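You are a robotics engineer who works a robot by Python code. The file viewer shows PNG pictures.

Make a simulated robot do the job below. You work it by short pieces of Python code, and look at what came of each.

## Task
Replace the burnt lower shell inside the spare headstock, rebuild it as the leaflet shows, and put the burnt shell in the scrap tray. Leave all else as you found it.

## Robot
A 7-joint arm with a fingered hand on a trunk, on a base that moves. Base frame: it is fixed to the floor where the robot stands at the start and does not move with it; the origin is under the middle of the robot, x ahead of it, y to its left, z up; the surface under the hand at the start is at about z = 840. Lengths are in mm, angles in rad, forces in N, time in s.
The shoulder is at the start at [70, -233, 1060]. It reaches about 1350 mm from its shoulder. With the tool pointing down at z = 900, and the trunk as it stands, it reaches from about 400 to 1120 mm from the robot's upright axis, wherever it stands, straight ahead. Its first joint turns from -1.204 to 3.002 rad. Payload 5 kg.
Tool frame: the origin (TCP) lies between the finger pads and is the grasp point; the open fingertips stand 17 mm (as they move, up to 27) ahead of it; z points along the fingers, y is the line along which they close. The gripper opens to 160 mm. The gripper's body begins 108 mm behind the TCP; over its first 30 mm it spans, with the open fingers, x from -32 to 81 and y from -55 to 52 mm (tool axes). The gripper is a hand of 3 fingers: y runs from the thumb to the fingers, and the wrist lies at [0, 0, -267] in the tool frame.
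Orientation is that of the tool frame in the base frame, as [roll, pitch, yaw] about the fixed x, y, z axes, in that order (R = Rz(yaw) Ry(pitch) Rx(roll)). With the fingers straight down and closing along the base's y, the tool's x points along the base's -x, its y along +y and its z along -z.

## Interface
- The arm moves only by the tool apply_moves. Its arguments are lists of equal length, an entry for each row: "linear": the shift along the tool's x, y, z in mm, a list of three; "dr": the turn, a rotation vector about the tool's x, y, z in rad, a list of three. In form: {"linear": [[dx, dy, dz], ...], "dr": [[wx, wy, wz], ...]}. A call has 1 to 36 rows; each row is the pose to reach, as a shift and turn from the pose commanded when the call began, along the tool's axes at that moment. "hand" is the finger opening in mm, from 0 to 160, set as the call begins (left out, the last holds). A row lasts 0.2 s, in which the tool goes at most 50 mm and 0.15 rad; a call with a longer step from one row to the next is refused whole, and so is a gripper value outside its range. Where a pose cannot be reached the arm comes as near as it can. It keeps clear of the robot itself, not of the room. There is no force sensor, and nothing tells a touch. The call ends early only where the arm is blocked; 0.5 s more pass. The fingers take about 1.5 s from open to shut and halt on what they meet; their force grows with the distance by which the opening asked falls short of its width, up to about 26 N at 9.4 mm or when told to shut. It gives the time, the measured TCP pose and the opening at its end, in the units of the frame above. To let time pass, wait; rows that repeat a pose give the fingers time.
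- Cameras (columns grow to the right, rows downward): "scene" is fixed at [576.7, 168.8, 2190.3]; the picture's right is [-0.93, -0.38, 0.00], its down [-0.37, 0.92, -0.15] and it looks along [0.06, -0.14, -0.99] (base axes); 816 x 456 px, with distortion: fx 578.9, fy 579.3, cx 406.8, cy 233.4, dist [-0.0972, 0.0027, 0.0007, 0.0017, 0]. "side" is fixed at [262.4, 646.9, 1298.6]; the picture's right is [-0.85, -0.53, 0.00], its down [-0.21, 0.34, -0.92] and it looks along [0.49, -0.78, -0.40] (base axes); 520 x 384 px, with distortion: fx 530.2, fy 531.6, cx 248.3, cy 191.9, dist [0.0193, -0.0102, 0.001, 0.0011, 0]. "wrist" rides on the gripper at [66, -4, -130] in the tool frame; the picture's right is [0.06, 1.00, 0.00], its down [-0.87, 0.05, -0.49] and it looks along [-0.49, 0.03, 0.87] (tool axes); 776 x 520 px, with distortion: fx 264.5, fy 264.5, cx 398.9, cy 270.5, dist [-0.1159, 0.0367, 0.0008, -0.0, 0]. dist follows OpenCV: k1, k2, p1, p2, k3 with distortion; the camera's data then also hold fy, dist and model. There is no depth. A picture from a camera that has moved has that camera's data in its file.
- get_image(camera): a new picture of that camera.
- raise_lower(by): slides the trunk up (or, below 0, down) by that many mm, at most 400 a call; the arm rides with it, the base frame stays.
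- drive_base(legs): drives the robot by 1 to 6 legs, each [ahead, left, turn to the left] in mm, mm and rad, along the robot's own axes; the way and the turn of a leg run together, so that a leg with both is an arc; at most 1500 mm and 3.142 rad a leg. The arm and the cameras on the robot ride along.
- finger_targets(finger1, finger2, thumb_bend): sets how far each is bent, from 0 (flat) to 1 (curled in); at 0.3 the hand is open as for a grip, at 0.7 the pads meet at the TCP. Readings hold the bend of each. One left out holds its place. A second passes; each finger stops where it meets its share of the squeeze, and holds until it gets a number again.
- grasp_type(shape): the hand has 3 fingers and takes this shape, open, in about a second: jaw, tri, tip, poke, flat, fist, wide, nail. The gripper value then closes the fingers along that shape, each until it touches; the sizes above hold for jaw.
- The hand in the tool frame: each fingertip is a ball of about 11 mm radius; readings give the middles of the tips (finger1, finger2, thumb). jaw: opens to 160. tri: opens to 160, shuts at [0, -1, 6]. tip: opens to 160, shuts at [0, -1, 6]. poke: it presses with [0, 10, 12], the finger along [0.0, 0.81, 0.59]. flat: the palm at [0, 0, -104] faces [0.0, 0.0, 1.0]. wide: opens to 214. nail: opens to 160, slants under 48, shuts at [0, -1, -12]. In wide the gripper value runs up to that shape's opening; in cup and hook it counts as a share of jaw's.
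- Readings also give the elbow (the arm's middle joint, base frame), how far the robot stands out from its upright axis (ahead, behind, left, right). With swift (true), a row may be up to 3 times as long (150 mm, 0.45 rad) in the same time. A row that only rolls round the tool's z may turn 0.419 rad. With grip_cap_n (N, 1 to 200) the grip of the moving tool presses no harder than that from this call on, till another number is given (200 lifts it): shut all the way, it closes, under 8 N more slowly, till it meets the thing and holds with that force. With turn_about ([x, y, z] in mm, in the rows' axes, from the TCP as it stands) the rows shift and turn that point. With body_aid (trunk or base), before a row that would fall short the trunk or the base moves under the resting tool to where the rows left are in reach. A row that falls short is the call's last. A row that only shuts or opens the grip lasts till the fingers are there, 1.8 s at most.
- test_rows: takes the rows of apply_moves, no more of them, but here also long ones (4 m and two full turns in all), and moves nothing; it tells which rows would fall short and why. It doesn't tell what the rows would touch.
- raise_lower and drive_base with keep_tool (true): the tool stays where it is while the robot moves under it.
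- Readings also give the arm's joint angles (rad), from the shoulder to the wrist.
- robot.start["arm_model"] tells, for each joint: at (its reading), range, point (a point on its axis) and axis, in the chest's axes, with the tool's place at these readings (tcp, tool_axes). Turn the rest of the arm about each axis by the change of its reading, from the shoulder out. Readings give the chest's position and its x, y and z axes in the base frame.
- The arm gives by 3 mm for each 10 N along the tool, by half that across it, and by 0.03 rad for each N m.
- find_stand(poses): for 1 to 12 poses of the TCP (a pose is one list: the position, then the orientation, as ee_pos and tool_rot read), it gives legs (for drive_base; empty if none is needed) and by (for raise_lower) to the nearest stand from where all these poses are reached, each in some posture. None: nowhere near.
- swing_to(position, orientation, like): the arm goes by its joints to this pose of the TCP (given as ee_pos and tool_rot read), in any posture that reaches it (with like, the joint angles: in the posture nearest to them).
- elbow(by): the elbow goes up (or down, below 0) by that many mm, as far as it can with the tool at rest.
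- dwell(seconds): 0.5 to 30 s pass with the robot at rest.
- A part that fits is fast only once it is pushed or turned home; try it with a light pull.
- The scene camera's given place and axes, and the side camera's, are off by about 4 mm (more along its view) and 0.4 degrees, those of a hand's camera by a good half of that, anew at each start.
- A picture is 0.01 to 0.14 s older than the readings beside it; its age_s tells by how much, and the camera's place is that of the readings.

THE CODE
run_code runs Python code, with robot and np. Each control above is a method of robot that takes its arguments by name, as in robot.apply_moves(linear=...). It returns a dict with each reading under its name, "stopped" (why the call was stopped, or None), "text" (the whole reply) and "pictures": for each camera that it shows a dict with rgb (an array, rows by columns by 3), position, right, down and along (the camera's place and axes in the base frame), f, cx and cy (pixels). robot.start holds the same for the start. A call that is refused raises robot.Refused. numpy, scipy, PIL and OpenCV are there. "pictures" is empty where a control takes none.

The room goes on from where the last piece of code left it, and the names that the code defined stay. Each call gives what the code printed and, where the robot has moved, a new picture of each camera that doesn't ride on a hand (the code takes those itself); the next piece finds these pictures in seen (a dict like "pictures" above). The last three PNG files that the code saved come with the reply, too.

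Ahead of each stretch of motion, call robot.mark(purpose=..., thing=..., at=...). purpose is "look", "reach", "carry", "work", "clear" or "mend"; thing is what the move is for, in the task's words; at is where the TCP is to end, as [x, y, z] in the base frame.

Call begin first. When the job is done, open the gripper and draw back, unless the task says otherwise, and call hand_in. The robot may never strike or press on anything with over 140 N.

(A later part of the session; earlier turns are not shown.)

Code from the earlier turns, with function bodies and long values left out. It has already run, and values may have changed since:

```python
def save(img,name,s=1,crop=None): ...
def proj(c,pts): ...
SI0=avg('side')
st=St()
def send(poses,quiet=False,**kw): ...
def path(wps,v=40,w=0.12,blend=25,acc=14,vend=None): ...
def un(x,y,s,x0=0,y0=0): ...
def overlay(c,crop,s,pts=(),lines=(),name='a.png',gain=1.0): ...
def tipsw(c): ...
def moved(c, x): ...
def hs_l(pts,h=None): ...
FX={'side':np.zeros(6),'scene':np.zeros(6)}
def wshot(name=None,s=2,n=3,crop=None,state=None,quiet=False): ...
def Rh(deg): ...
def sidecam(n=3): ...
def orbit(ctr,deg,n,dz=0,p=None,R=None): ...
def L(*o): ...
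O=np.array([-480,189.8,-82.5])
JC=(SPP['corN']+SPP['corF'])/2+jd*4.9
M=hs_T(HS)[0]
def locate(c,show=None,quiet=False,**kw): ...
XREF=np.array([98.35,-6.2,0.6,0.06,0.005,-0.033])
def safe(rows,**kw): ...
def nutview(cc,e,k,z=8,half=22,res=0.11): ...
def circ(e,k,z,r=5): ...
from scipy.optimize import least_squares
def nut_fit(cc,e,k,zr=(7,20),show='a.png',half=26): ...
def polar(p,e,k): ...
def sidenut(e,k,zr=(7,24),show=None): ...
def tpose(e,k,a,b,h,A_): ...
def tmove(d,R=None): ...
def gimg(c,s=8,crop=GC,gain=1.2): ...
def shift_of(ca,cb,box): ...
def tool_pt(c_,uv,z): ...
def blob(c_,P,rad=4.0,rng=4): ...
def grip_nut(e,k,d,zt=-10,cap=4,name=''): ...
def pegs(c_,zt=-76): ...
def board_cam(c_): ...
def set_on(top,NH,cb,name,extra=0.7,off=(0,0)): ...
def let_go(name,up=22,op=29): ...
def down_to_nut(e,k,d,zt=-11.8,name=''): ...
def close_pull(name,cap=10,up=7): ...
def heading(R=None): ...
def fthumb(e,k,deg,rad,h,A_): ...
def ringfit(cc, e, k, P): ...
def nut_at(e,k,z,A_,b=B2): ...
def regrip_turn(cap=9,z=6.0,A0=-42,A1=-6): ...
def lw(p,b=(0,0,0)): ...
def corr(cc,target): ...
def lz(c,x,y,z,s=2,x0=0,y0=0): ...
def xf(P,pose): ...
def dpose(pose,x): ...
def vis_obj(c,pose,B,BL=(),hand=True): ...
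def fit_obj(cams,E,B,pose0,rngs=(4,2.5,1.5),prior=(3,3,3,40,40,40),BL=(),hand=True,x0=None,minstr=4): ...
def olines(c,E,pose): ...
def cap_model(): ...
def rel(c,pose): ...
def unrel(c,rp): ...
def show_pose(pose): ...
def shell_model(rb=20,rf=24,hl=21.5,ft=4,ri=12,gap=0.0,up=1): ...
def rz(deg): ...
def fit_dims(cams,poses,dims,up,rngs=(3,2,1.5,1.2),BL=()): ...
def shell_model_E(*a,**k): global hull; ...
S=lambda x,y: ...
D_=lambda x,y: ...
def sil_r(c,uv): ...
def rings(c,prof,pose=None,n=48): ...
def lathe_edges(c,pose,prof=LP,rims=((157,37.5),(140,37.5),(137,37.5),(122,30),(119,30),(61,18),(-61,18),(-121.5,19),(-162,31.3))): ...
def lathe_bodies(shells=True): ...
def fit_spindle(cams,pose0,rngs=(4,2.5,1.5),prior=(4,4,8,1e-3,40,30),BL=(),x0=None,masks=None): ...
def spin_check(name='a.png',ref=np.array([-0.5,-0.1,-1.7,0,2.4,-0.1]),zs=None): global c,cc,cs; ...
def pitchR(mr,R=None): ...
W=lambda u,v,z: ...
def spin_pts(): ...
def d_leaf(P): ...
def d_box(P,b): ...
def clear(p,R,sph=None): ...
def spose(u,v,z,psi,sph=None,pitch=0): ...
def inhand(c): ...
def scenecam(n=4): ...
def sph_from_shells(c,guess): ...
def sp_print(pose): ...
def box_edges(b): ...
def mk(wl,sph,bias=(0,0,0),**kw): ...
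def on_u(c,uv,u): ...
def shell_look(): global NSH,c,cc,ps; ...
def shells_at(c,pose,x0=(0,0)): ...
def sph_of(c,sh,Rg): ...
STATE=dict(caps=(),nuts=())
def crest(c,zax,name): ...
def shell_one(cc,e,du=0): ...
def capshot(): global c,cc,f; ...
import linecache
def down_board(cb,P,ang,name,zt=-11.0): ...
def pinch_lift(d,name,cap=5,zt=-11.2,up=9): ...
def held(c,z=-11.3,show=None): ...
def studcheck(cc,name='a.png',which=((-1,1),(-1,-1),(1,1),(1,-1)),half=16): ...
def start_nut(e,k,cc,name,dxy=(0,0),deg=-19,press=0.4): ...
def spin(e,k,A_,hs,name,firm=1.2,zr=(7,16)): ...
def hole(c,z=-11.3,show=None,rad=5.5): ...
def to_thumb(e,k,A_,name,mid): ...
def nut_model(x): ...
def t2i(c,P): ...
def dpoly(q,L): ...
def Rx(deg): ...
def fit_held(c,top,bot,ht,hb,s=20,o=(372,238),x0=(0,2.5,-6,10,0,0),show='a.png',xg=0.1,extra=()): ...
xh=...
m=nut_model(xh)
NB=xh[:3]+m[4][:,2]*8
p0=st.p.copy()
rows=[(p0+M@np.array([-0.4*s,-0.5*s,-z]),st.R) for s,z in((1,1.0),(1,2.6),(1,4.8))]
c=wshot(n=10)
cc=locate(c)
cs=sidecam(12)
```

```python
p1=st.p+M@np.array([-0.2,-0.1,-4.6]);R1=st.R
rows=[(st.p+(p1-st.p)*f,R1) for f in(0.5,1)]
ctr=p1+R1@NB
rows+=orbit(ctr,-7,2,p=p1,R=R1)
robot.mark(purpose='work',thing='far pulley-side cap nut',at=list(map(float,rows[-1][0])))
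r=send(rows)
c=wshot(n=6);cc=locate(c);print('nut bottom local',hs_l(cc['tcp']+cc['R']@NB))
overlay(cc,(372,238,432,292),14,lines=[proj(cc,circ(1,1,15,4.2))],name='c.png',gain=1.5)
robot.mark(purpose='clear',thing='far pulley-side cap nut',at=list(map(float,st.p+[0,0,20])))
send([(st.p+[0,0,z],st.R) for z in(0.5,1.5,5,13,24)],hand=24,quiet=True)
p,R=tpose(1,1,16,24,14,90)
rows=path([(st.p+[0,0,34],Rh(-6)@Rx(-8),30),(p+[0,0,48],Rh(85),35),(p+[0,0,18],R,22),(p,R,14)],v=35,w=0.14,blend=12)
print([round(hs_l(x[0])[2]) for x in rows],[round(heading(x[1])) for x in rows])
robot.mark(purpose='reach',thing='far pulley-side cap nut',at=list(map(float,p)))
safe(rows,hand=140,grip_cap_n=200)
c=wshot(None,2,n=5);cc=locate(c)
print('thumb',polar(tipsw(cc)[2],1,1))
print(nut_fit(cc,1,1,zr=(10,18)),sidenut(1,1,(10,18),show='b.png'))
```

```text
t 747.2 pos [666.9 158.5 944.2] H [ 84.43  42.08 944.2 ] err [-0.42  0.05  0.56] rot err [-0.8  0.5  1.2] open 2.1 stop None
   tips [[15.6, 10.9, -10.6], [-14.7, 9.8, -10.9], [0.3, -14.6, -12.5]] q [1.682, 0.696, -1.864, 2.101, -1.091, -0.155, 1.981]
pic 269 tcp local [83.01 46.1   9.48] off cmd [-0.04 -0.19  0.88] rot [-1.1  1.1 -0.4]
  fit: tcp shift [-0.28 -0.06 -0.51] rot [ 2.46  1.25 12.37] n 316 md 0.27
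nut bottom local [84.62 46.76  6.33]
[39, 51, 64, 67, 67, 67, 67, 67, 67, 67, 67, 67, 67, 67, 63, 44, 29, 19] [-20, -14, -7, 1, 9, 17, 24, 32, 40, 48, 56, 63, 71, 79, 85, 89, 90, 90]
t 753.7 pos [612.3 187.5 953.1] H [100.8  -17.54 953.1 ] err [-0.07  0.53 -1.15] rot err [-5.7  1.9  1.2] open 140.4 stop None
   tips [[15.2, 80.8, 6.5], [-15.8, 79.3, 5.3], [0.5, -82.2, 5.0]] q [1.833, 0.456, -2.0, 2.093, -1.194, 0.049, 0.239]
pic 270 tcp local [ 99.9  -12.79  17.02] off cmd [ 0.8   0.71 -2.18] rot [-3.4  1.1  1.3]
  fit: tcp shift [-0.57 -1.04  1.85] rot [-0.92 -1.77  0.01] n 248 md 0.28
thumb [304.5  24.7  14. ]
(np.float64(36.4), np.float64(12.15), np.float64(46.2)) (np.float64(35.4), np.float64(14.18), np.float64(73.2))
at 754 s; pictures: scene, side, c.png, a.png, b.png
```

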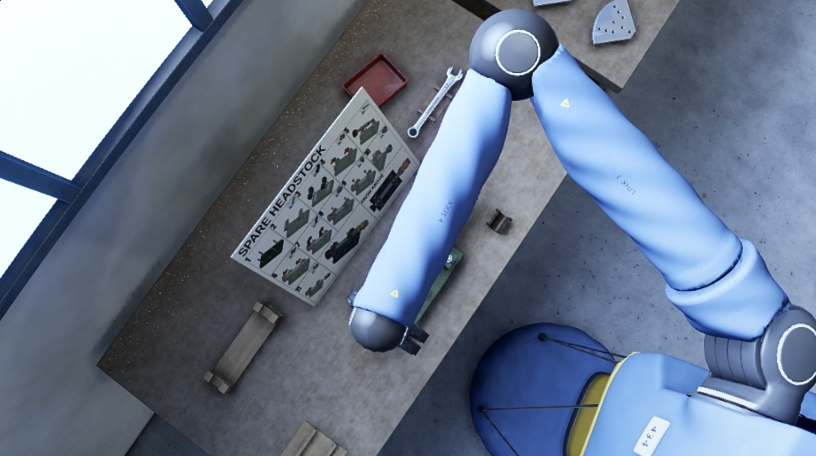

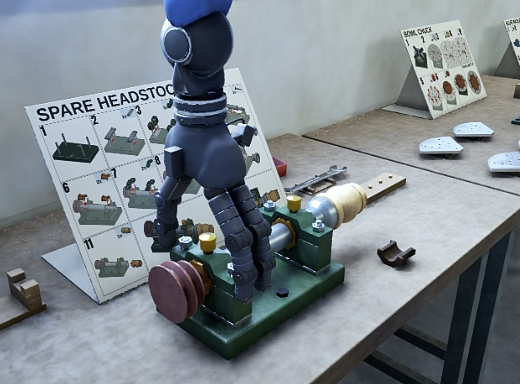

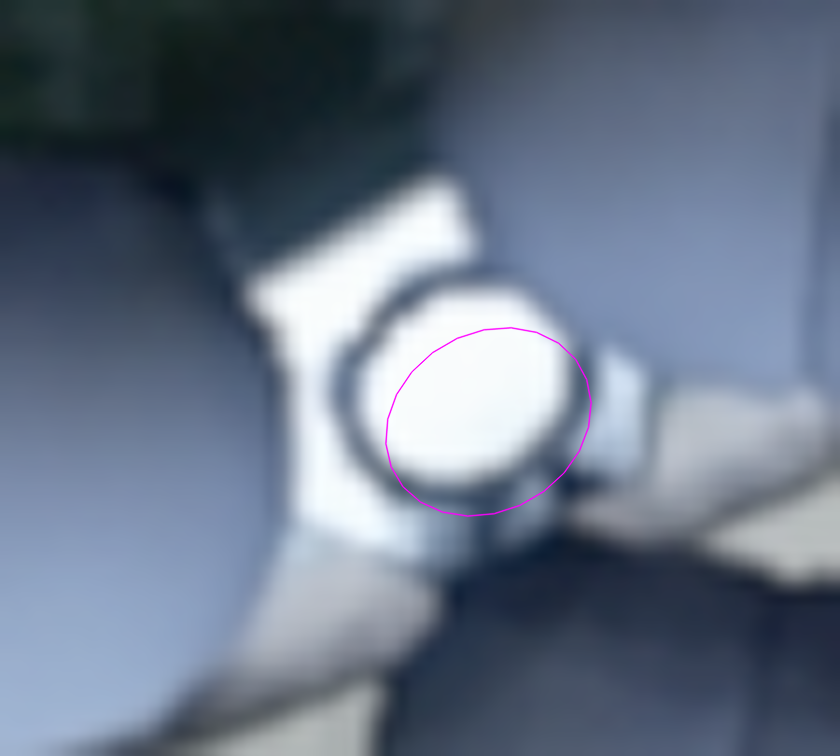

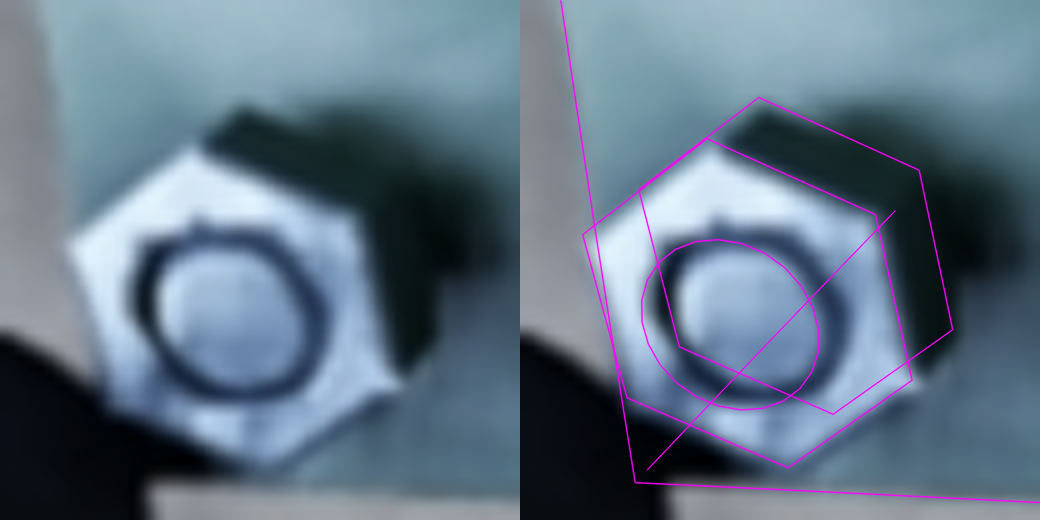

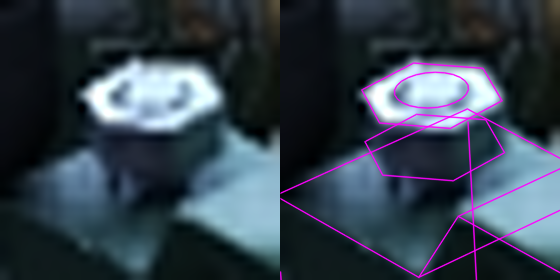

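```python
c,cc=spin(1,1,90,[14,14,14],'far pulley-side cap nut',firm=0.0)
z_=sidenut(1,1,(7,16))[1]
if z_<13.4:
    c,cc=spin(1,1,90,[13.7,13.5,13.3],'far pulley-side cap nut',firm=0.0)
    c,cc=spin(1,1,90,[13.2,13,13],'far pulley-side cap nut',firm=0.0)
```

```text
t 760.1 thumb [304.3  26.2  14.1] wrist (np.float64(24.5), np.float64(12.4), np.float64(46.6)) side (np.float64(23.8), np.float64(12.61), np.float64(73.7))
t 766.5 thumb [303.1  26.1  13.6] wrist (np.float64(21.6), np.float64(9.88), np.float64(48.2)) side (np.float64(22.2), np.float64(11.23), np.float64(70.6))
t 773.0 thumb [304.4  25.7  13.7] wrist (np.float64(24.9), np.float64(8.69), np.float64(51.5)) side (np.float64(26.5), np.float64(10.06), np.float64(60.0))
at 773 s; pictures: scene, side, a.png, b.png
```

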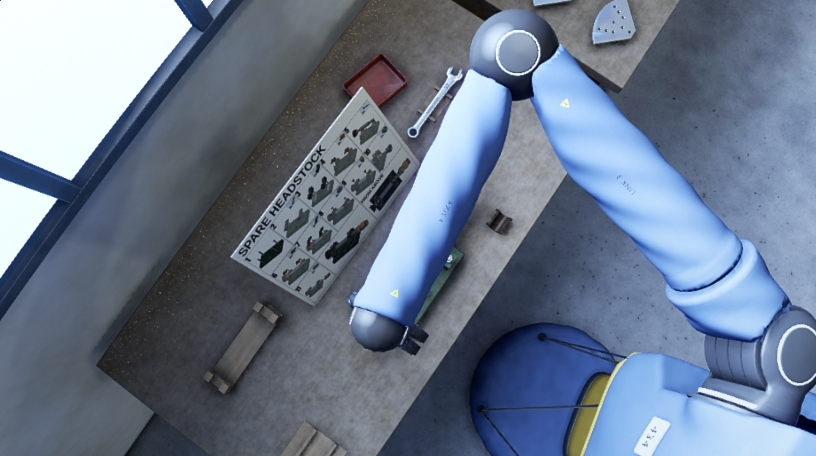

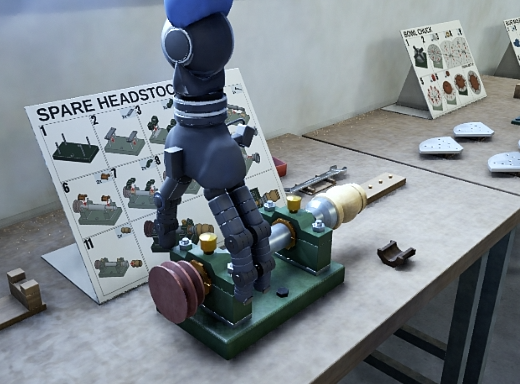

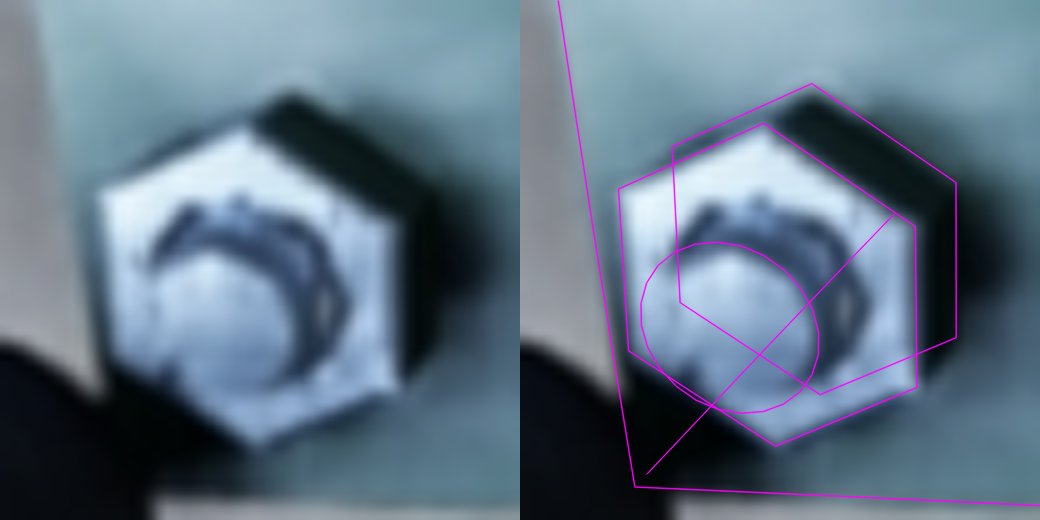

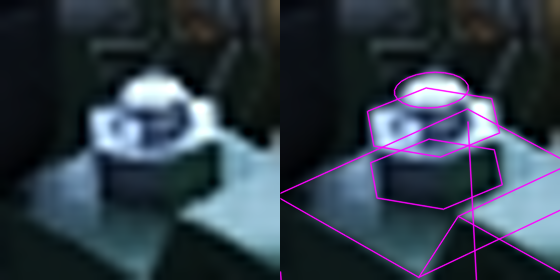

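```python
c,cc=spin(1,1,90,[13,13,13],'far pulley-side cap nut',firm=0.0,zr=(6,12))
cprev=cc
c,cc=spin(1,1,90,[13],'far pulley-side cap nut',firm=0.0,zr=(6,12))
save(np.hstack([nutview(cprev,1,1,8,half=16,res=0.06),nutview(cc,1,1,8,half=16,res=0.06)]),'c.png')
```

```text
t 779.3 thumb [301.4  26.1  13.3] wrist (np.float64(31.9), np.float64(7.47), np.float64(48.5)) side (np.float64(42.8), np.float64(8.04), np.float64(64.9))
t 781.7 thumb [302.3  26.2  13.1] wrist (np.float64(16.3), np.float64(7.39), np.float64(50.4)) side (np.float64(49.0), np.float64(7.91), np.float64(60.4))
at 782 s; pictures: scene, side, a.png, b.png, c.png
```

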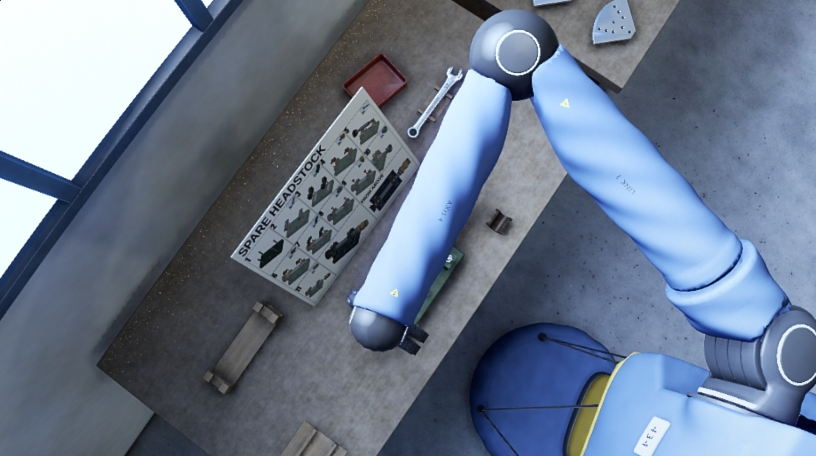

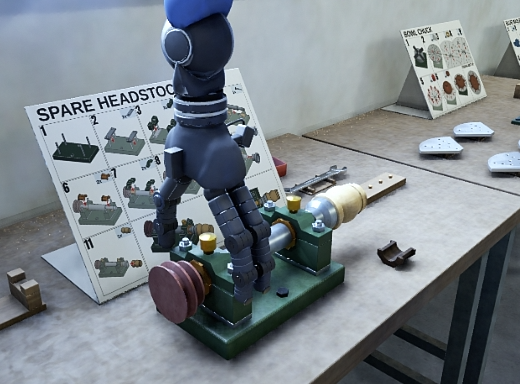

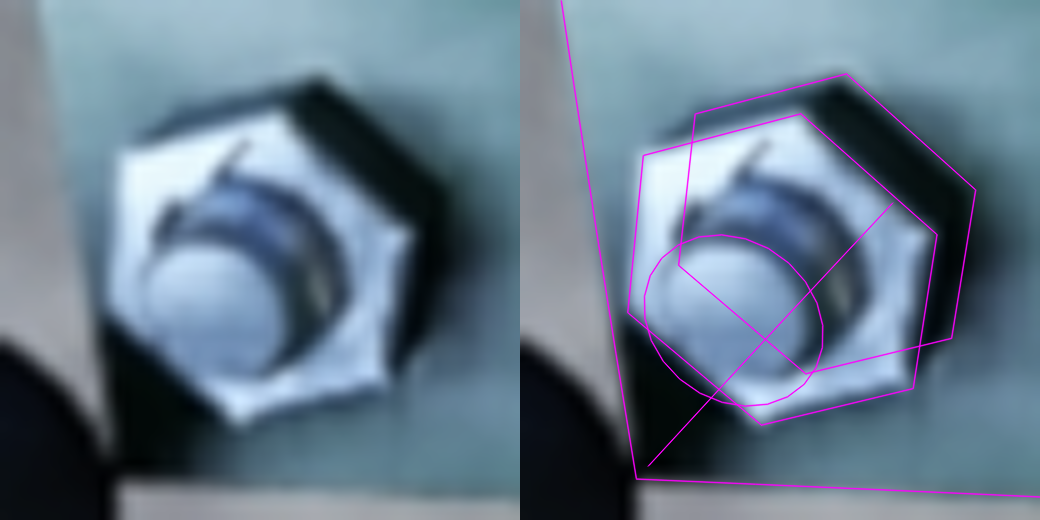

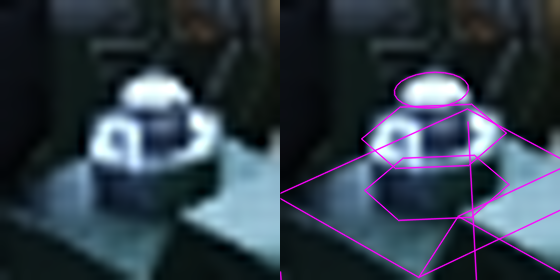

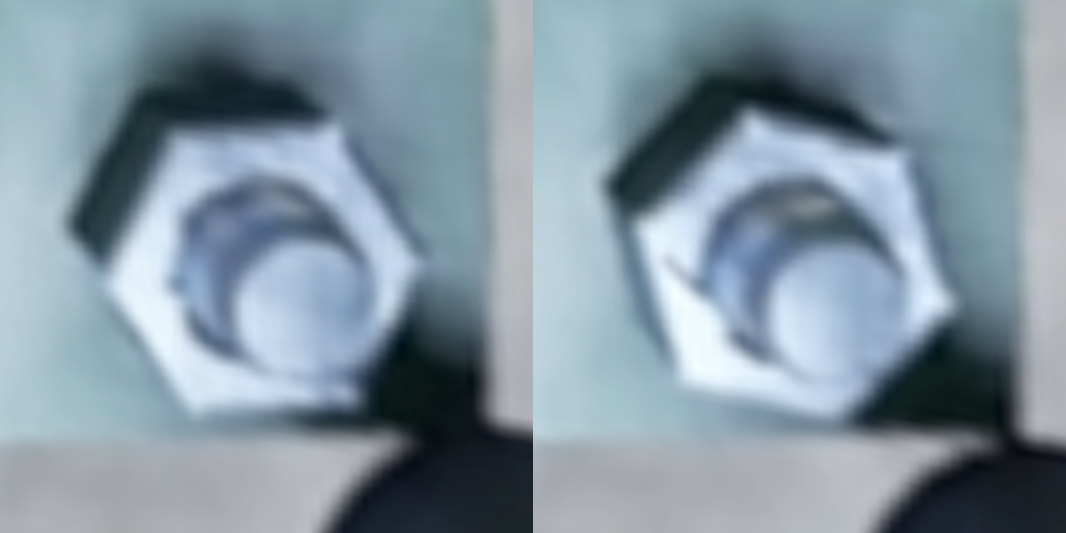

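```python
cprev=cc
c,cc=spin(1,1,90,[13],'far pulley-side cap nut',firm=0.3,zr=(6,12))
save(np.hstack([nutview(cprev,1,1,8,half=16,res=0.06),nutview(cc,1,1,8,half=16,res=0.06)]),'c.png')
```

```text
t 784.1 thumb [302.1  25.9  12.6] wrist (np.float64(12.8), np.float64(7.39), np.float64(49.6)) side (np.float64(50.1), np.float64(7.89), np.float64(60.4))
at 784 s; pictures: scene, side, a.png, b.png, c.png
```

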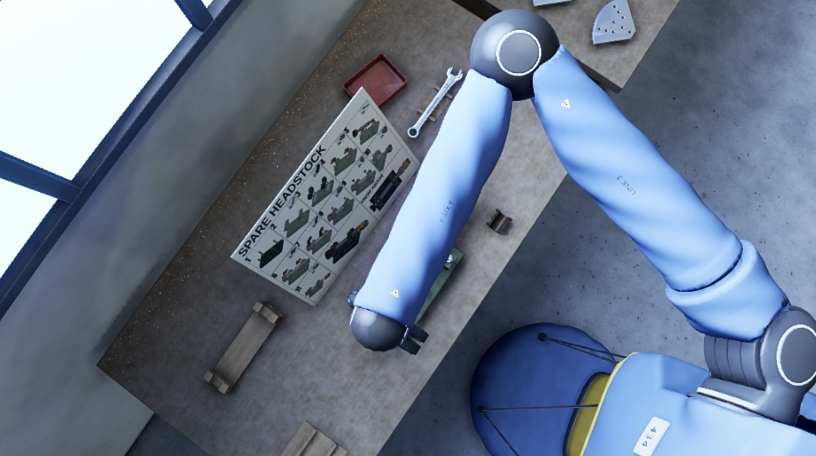

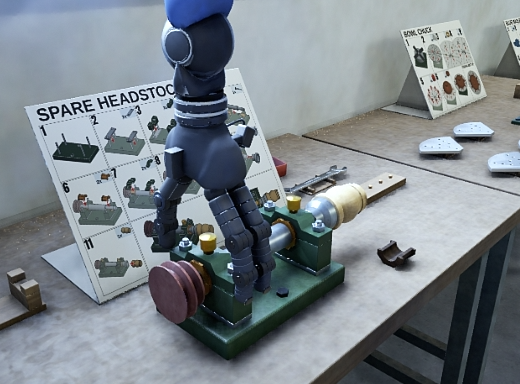

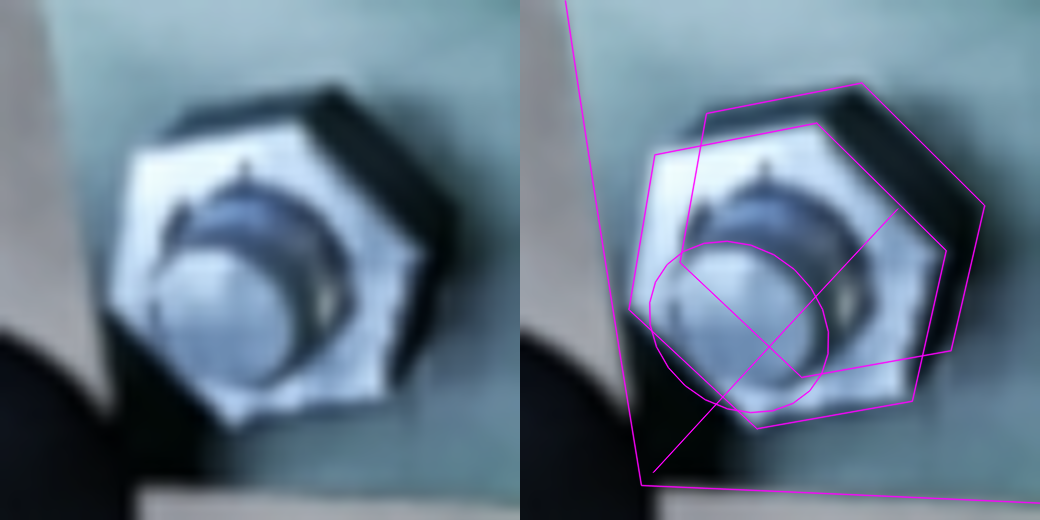

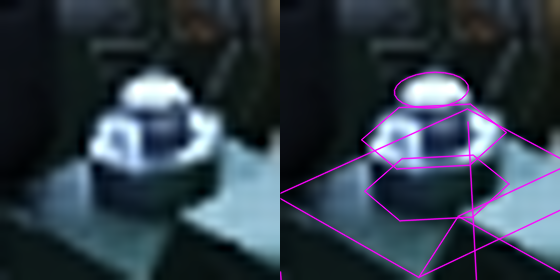

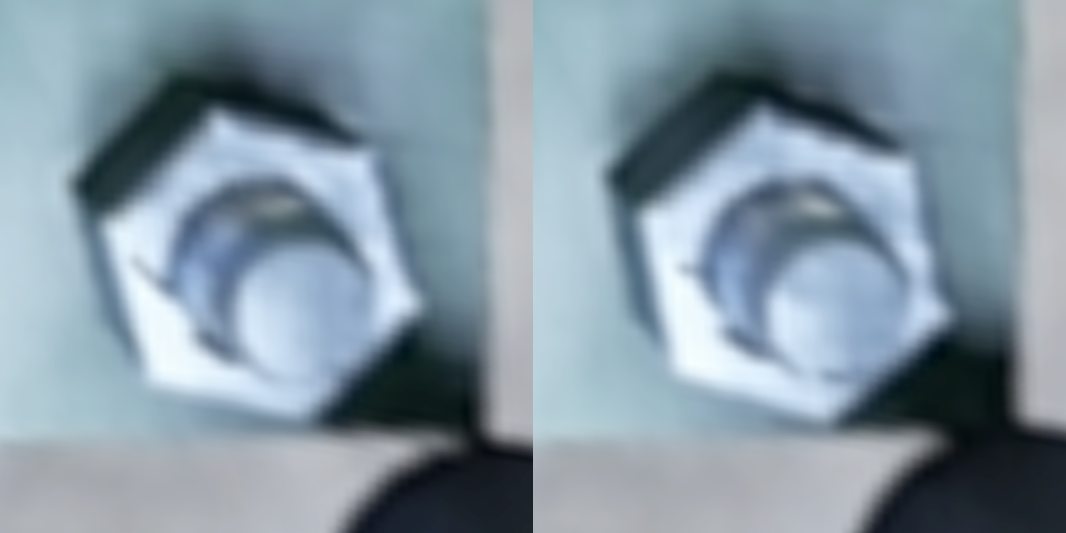

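```python
STATE['nuts']=((-1,-1),(-1,1),(1,1))
p,R=tpose(1,-1,16,24,14,255)
rows=path([(st.p+[0,0,20],Rh(90),20),(st.p+[0,0,46],Rh(100),30),(0.5*(st.p+p)+[0,0,48],Rh(175),35),(p+[0,0,46],Rh(248),35),(p+[0,0,18],R,22),(p,R,14)],v=35,w=0.145,blend=10)
print([round(hs_l(x[0])[2]) for x in rows],[round(heading(x[1])%360) for x in rows])
robot.mark(purpose='reach',thing='near pulley-side cap nut',at=list(map(float,p)))
safe(rows)
c=wshot(None,2,n=5);cc=locate(c)
print('thumb',polar(tipsw(cc)[2],1,-1))
print(nut_fit(cc,1,-1,zr=(10,18)),sidenut(1,-1,(10,18),show='b.png'))
```

```text
[30, 49, 64, 65, 65, 65, 65, 66, 66, 66, 66, 67, 67, 66, 66, 66, 66, 66, 66, 65, 63, 45, 30, 19] [90, 94, 102, 110, 118, 126, 135, 143, 151, 159, 167, 176, 184, 192, 200, 208, 216, 225, 233, 241, 248, 253, 255, 255]
t 789.3 pos [616.2 137.8 950.9] H [ 53.15  -2.88 950.9 ] err [-0.68 -0.46 -3.35] rot err [ 1.2  0.1 -5.6] open 138.7 stop None
   tips [[15.2, 80.8, 6.5], [-15.8, 79.3, 5.3], [0.5, -82.2, 5.0]] q [1.974, 0.48, -2.21, 2.126, -1.016, 0.08, -2.679]
pic 277 tcp local [52.69  1.51 16.7 ] off cmd [ 0.19  0.14 -2.5 ] rot [ 1.5  1.6 -1.9]
  fit: tcp shift [0.95 0.52 1.09] rot [-1.32  1.41 -0.33] n 335 md 0.31
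thumb [107.7  30.7  13. ]
(np.float64(15.3), np.float64(13.01), np.float64(40.5)) (np.float64(14.6), np.float64(14.1), np.float64(65.6))
at 789 s; pictures: scene, side, a.png, b.png
```

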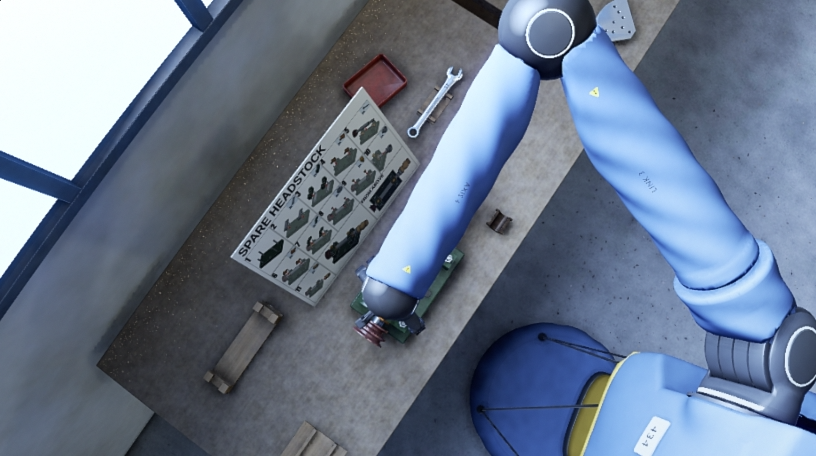

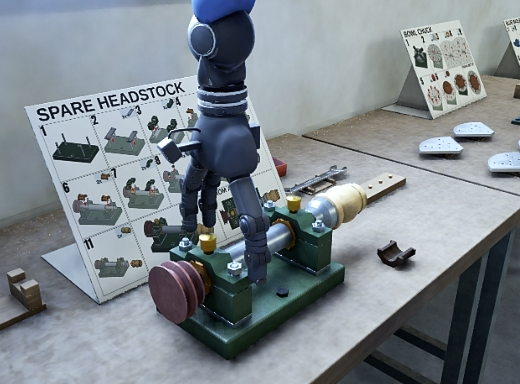

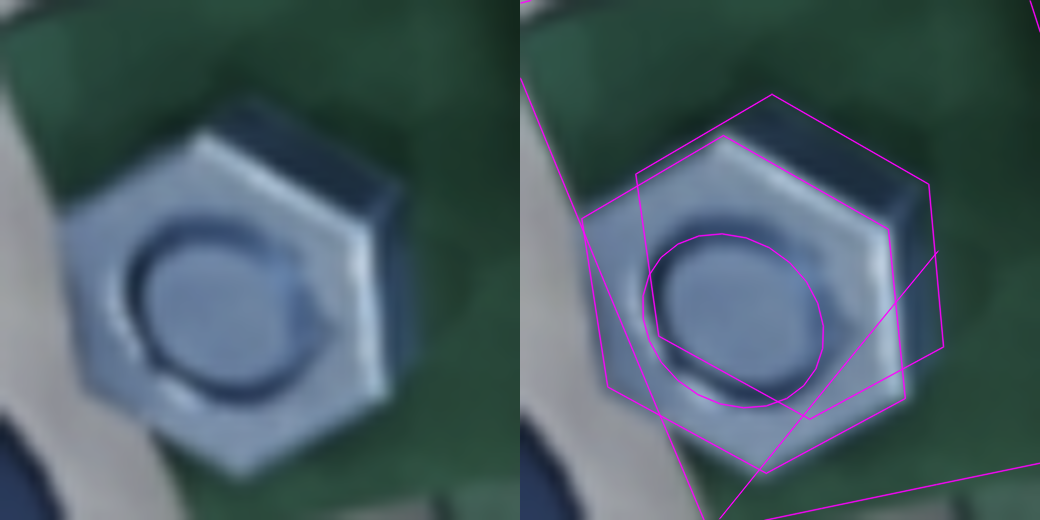

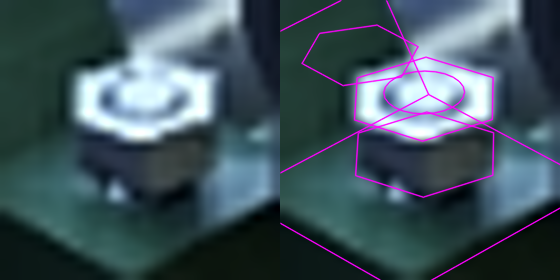

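```python
c,cc=spin(1,-1,255,[14.6,14.6,14.6],'near pulley-side cap nut',firm=1.6)
z_=sidenut(1,-1,(7,16))[1]
if z_<13.4:
    c,cc=spin(1,-1,255,[14.3,14.1,13.9],'near pulley-side cap nut',firm=1.6)
    c,cc=spin(1,-1,255,[13.8,13.6,13.6],'near pulley-side cap nut',firm=1.6)
```

```text
t 795.9 thumb [108.3  29.7  14.5] wrist (np.float64(30.1), np.float64(11.94), np.float64(43.4)) side (np.float64(32.6), np.float64(12.68), np.float64(66.0))
t 802.4 thumb [106.5  30.4  14.3] wrist (np.float64(24.9), np.float64(9.83), np.float64(42.6)) side (np.float64(27.1), np.float64(11.3), np.float64(66.4))
t 808.7 thumb [110.9  29.4  14.3] wrist (np.float64(23.1), np.float64(7.77), np.float64(42.7)) side (np.float64(23.7), np.float64(10.1), np.float64(60.0))
at 809 s; pictures: scene, side, a.png, b.png
```

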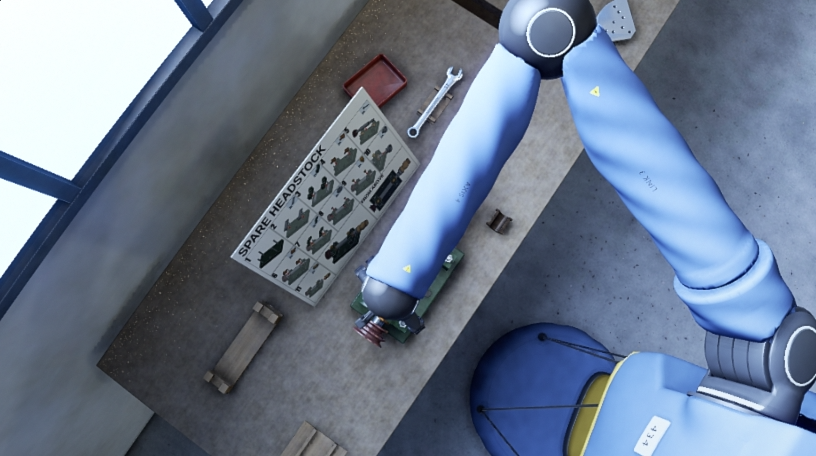

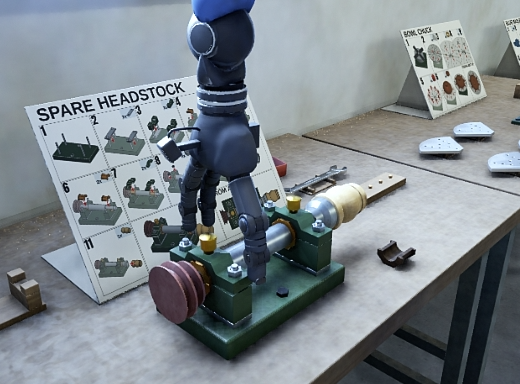

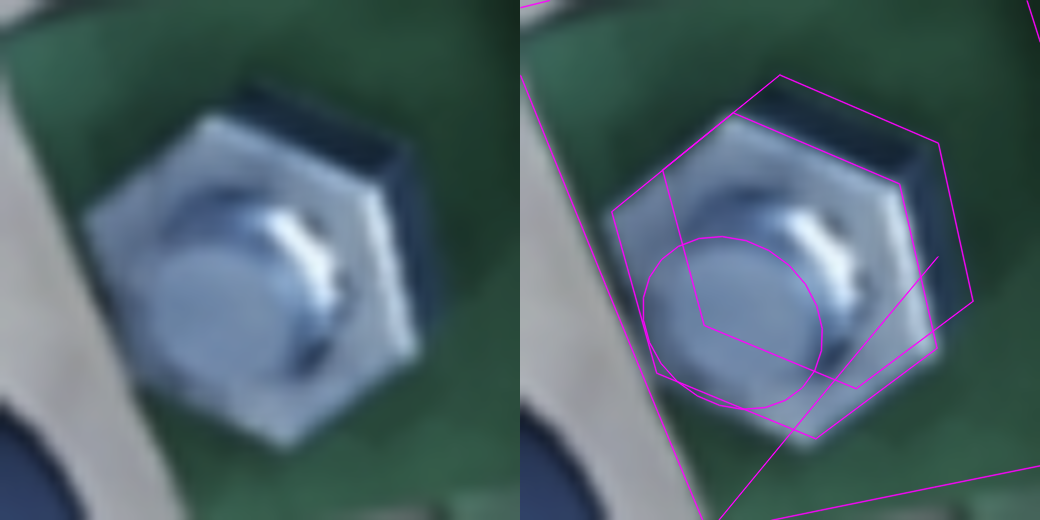

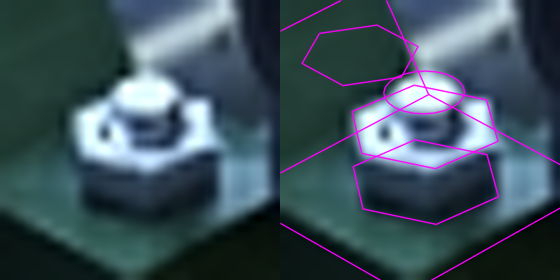

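```python
c,cc=spin(1,-1,255,[13.4,13.3,13.3],'near pulley-side cap nut',firm=1.6,zr=(5,12))
cprev=cc
c,cc=spin(1,-1,255,[13.3],'near pulley-side cap nut',firm=1.6,zr=(5,12))
save(np.hstack([nutview(cprev,1,-1,8,half=16,res=0.06),nutview(cc,1,-1,8,half=16,res=0.06)]),'c.png')
print(JC,O,XREF)
```

```text
t 815.8 thumb [110.1  30.5  13. ] wrist (np.float64(34.2), np.float64(8.04), np.float64(43.5)) side (np.float64(38.4), np.float64(8.47), np.float64(61.9))
t 818.2 thumb [115.4  29.2  12.3] wrist (np.float64(20.6), np.float64(8.18), np.float64(42.6)) side (np.float64(36.6), np.float64(8.4), np.float64(58.1))
[-479.85  189.78  -82.7 ] [-480.   189.8  -82.5] [98.35 -6.2   0.6   0.06  0.01 -0.03]
at 818 s; pictures: scene, side, a.png, b.png, c.png
```

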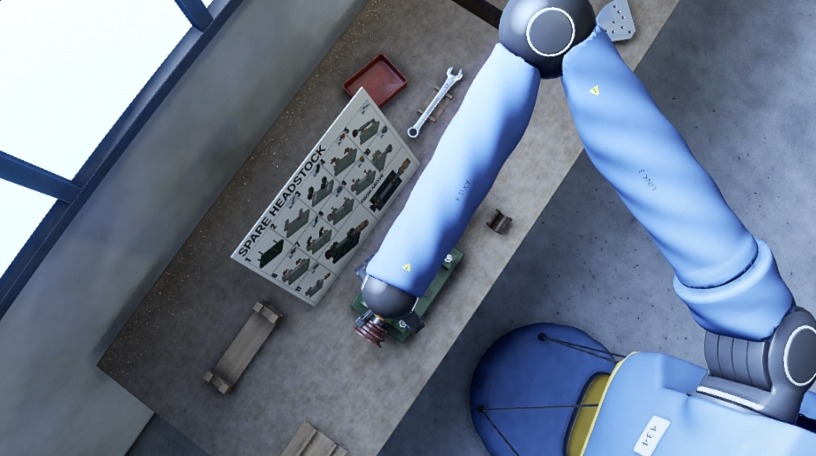

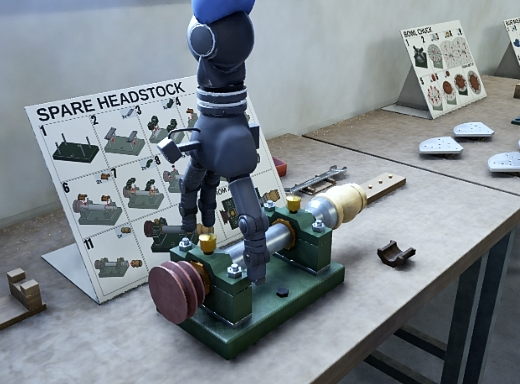

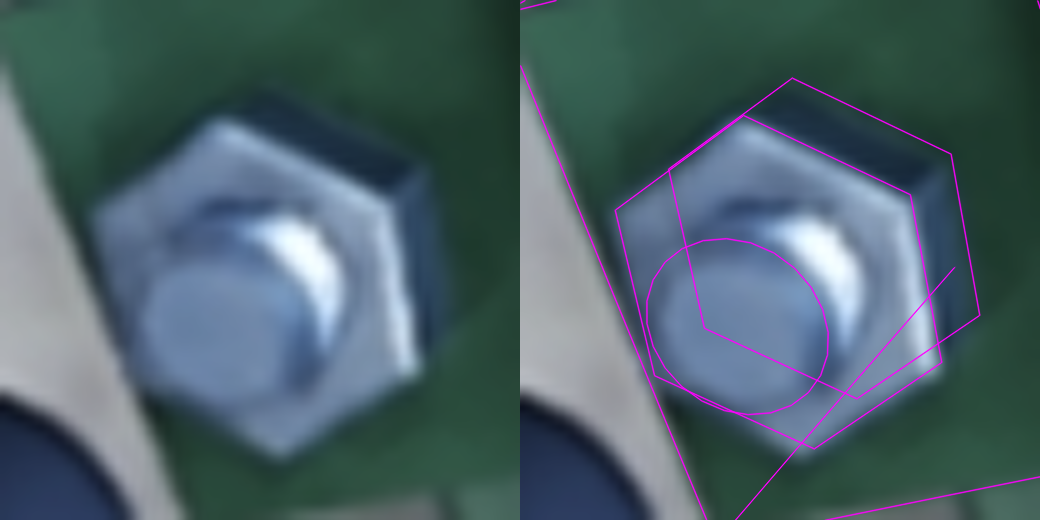

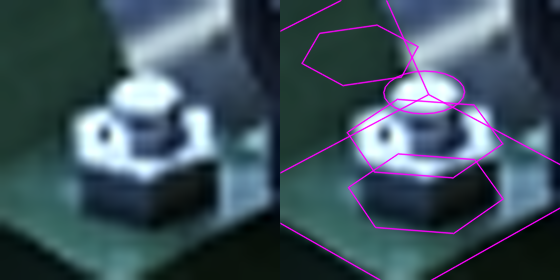

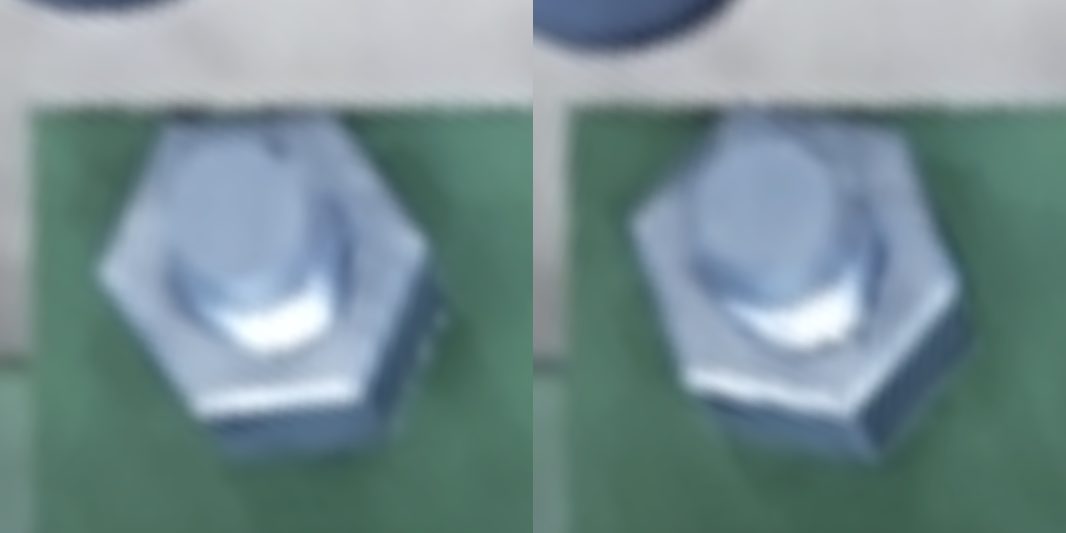

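```python
STATE['nuts']=((-1,-1),(-1,1),(1,1),(1,-1))
s0=moved(SI0,FX['side']);s1=sidecam(16)
for e,k in STATE['nuts']: print(e,k,nut_fit(s0,e,k,zr=(6,11),show=None),nut_fit(s1,e,k,zr=(6,11),show=None))
ks=[k for k in linecache.cache if k.startswith('code')];src={k:''.join(linecache.cache[k][2]) for k in ks}
idx=[k for k in ks if ('slide_on(' in src[k] or 'turn(' in src[k] or 'sp_home(' in src[k] or 'sp_target(' in src[k]) and int(k[4:])<200]
print(idx)
i0=int(idx[0][4:])
print([(k,src[k][:80].replace('\n',' ')) for k in ks if i0-14<=int(k[4:])<=i0+45])
```

```text
-1 -1 (np.float64(34.9), np.float64(8.12), np.float64(51.9)) (np.float64(28.1), np.float64(8.13), np.float64(55.2))
-1 1 (np.float64(45.9), np.float64(8.04), np.float64(47.9)) (np.float64(32.3), np.float64(8.51), np.float64(53.2))
1 1 (np.float64(50.1), np.float64(8.0), np.float64(55.4)) (np.float64(43.4), np.float64(7.91), np.float64(56.2))
1 -1 (np.float64(47.0), np.float64(7.97), np.float64(58.5)) (np.float64(36.6), np.float64(8.4), np.float64(58.1))
['code57', 'code58', 'code60', 'code68', 'code70', 'code72', 'code73', 'code76', 'code77', 'code78', 'code79', 'code80', 'code81', 'code82', 'code83', 'code166']
[('code43', " c=wshot('w.png',s=2,crop=(200,0,620,460)) s_=sidecam(4);save(s_['rgb'],'b.png',"), ('code44', " ob={'tipN':(318,68),'tipF':(268,116),'corF':(292,140),'corN':(334,102),'ring':("), ('code45', " off=np.array([1.0,3.0,0.5]) robot.mark(purpose='mend',thing='spanner',at=hs_w(["), ('code46', " ob={'ring':(410,689),'one':(458,82),'G':(428,468),'E':(440,253)} def f(x,ws=1):"), ('code47', " M=hs_T(HS)[0] go([(st.p+M@np.array([14,4,-3.0]),Rh(86))],v=5,acc=3) c=wshot('w."), ('code48', ' send([(st.p+M@np.array([-1,0,0.0]),st.R)]*2,hand=10,quiet=True) send([(st.p,st.'), ('code49', " ob={'ring':(424,634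),'one':(477,15),'G':(442,433),'E':(457,215)} def f(x,ws=1):"), ('code50', ' send([(st.p+M@np.array([-1,-2,3.0]),st.R),(st.p+M@np.array([-3,-4,3.5]),st.R),('), ('code51', ' xs,uv,ln,md=fit_sp(c,[105,-2,43.5,0,0,-0.02],prior=(3,3,1.5,0.03,0.01,0.03));pr'), ('code52', " ob={'corF':(297,93),'corN':(434,47),'sh':(476,183),'back':(368,219),'one':(367,"), ('code53', ' R1=st.R@Rot.from_rotvec([0,0,np.radians(-2)]).as_matrix() p1=st.p+[0,0,6.0] sen'), ('code54', ' send([(st.p,st.R)]*4,hand=0,grip_cap_n=15) c=wshot();xs=spanner(c,xs,show=False'), ('code55', " robot.mark(purpose='carry',thing='spanner',at=(st.p+[0,0,9]).tolist()) send([(s"), ('code56', ' st.last=robot.dwell(seconds=4);report(st.last) c=wshot();xs=spanner(c,xs,show=F'), ('code57', " jd=((SPP['tipN']-SPP['corN'])+(SPP['tipF']-SPP['corF']));jd[2]=0;jd/=np.linalg."), ('code58', " tg=sp_target(xs0,-1,-1,210,24,18) robot.mark(purpose='carry',thing='spanner to "), ('code59', " def sp_lines(cw,c,xs,dz=0):     E0=np.array([[SPP['tipN'],SPP['corN']],[SPP['ti"), ('code60', ' ZB=1.6   # the spanner stands this much higher than the wrist fit says def jaw_'), ('code61', " overlay(cc,(150,0,560,410),3,lines=sp_lines(cc,cc,xs)+hs_lines(cc),name='a.png'"), ('code62', ' c4=locate(mounted(WP[4],MT));c2=locate(mounted(WP[2],MT)) c36=locate(mounted(WP'), ('code63', ' G.update(bv=55,bz=-60.5,br=9.2) _hs_edges=hs_edges def hs_edges(G,caps=(1,-1),n'), ('code64', ' G.update(a=84.9,s=48,l=61.95,w=16.9) M=hs_T(HS)[0] def locate(c,show=None,quiet'), ('code65', ' t1=jaw_move(js,p,210,0.3,0,5.0) go([t1],v=4,acc=3) js,p=look(-1,-1,210) '), ('code66', " robot.mark(purpose='work',thing='loosen the cap nut, chuck end, near side',at=o"), ('code67', ' def rob(r,fs): return np.sign(r)*fs*np.sqrt(np.log1p((r/fs)**2)) def fit_sp(c,x'), ('code68', ' xs=XREF.copy()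 def off_path(head):      p1=st.p-ldir(head)*19     return [(p1,s'), ('code69', ' p1=st.p-ldir(330)*17 rows=path([(p1,st.R,7),(p1+[0,0,20],st.R,12),(hs_w([-160,-'), ('code70', " js[2]=18.2 robot.mark(purpose='work',thing='spanner on the cap nut, pulley end,"), ('code71', ' t0=jaw_move(js,p,270,19.3,0.3,5.6);t1=jaw_move(js,p,270,0.3,0.3,5.6) send([t0]+'), ('code72', ' def turn(e,k,deg,head,push=0.7,rate=6):     rows=[];n=max(int(np.ceil(abs(deg)/'), ('code73', ' xs=XREF.copy() tg=sp_target(XREF,1,1,150,24,17) p1=st.p-ldir(330)*17 rows=path('), ('code74', ' def rows_of(poses):     lin=[(st.R.T@(p-st.p)).tolist() for p,R in poses];dr=[]'), ('code75', ' s_=sidecam(6);overlay(s_,(115,215,215,270),12,lines=sp_lines(cc,s_,xs,ZB)+hs_li'), ('code76', " js[2]=18.7 robot.mark(purpose='work',thing='spanner on the cap nut, pulley end,"), ('code77', ' def slide_on(js,p,head,lat,dh=0.0):     t0=jaw_move(js,p,head,js[0]-1,lat,js[2]'), ('code78', " print('pulley end',L((mounted(WP[12],MT),un(905,312,5,200,170)),(c2,s2(925,366)"), ('code79', ' def pitched(pose,xs,deg):     p,R=pose;jc=p+R@sp_pt(xs,JC);ax=R[:,1].copy();ax['), ('code80', " js[2]=20.8 robot.mark(purpose='work',thing='spanner on the cap nut, chuck end, "), ('code81', ' slide_on(js,p,150,0.3,dh=0.5) js,p=look(-1,1,150,nuts=((1,-1),(-1,1),(-1,-1))) '), ('code82', ' rows=turn(-1,1,40,150,push=0.5,rate=5) rows=[(p_+[0,0,0.6*min(1,i/4)],R_) for i'), ('code83', ' def sp_home(xs,dz=0):     x_=xs.copy();x_[3]=0.03     R=M@A@sp_pose(x_)[0].T;re'), ('code84', ' go([(st.p+M@np.array([-2.5,-1,-13.8]),st.R)],v=5,acc=3) c=wshot();xs,uv,ln,md=f'), ('code85', ' TH=np.array([0,-82,4.5]);BIAS=M@np.array([1.0,1.8,0.3]) def thumb(e,k,deg,rad,h'), ('code86', ' BIAS=M@np.array([1.8,3.0,-0.5]);TH=np.array([0,-82.5,4.7]) def roll_rows(e,k,A_'), ('code87',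 'import inspect for f in [send,safe,path,go,Rh,pose_at,orbit,nutp,wshot,locate,th'), ('code88', "c=wshot('a.png',s=2,n=8) s_=sidecam(8); save(s_['rgb'],'b.png',3) sc=avg('scene'"), ('code89', 'cc=locate(c) def hexl(e,k,ang,z,r=9.8): return np.array([nutp(e,k,z)+ldir(ang+60'), ('code90', 'from scipy.optimize import least_squares def nut_score(cc,e,k,ang,z,du=0,dv=0): '), ('code91', 'def nutpair(e,k,zs=(0,8,15)):     s_=sidecam(16);out=[]     for cam in(moved(SI0'), ('code92', 'def thumb_uv(e,k,du,dv,h,A_):     R=Rh(A_);return nutp(e,k,h)+M[:,0]*du+M[:,1]*d'), ('code93', 'rows=pass_rows(-1,1,90,13,14.5)+hop_rows(-1,1,90,13)+pass_rows(-1,1,90,13.5,14.5'), ('code94', 'tw=tipsw(cc)[2] overlay(cc,(170,150,340,320),6,lines=[sph_outline(cc,tw,12)]+hs_'), ('code95', 'c58=locate(mounted(WP[58],MT));c60=locate(mounted(WP[60],MT)) def fine(cc,e,k): '), ('code96', 'def pass2(e,k,A_,h,sign=1,span=116,step=21,N=12,T=3,Ku=1.1,Kv=2.0,r0=19.5):     '), ('code97', "def tipnow(i=2):     r=st.last;R=Rot.from_euler('xyz',r['tool_rot']).as_matrix()"), ('code98', 'for (p,R,r),i in zip(st.log[-6:],range(len(WP)-6,len(WP))):     Rm=Rot.from_eule'), ('code99', 'RACK=[(-13,11),(-7.5,11),(-2,12),(3.5,12),(9,10.5),(14.5,8),(18,15),(9,25),(-3,2'), ('code100', 'RACK=[(-14,12),(-8.5,11),(-2.5,12),(3.5,12),(9.5,10.5),(16,8),(22,17),(12,30),(-'), ('code101', 'RK=[RACK[-1]]+RACK[:-1]      # a stroke that starts and ends at the back of the '), ('code102', 'def sidenut(e,k,zr=(7,24),show=None):     s_=sidecam(12);return nut_fit(s_,e,k,z')]
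at 818 s; pictures: none, as the robot has not moved
```

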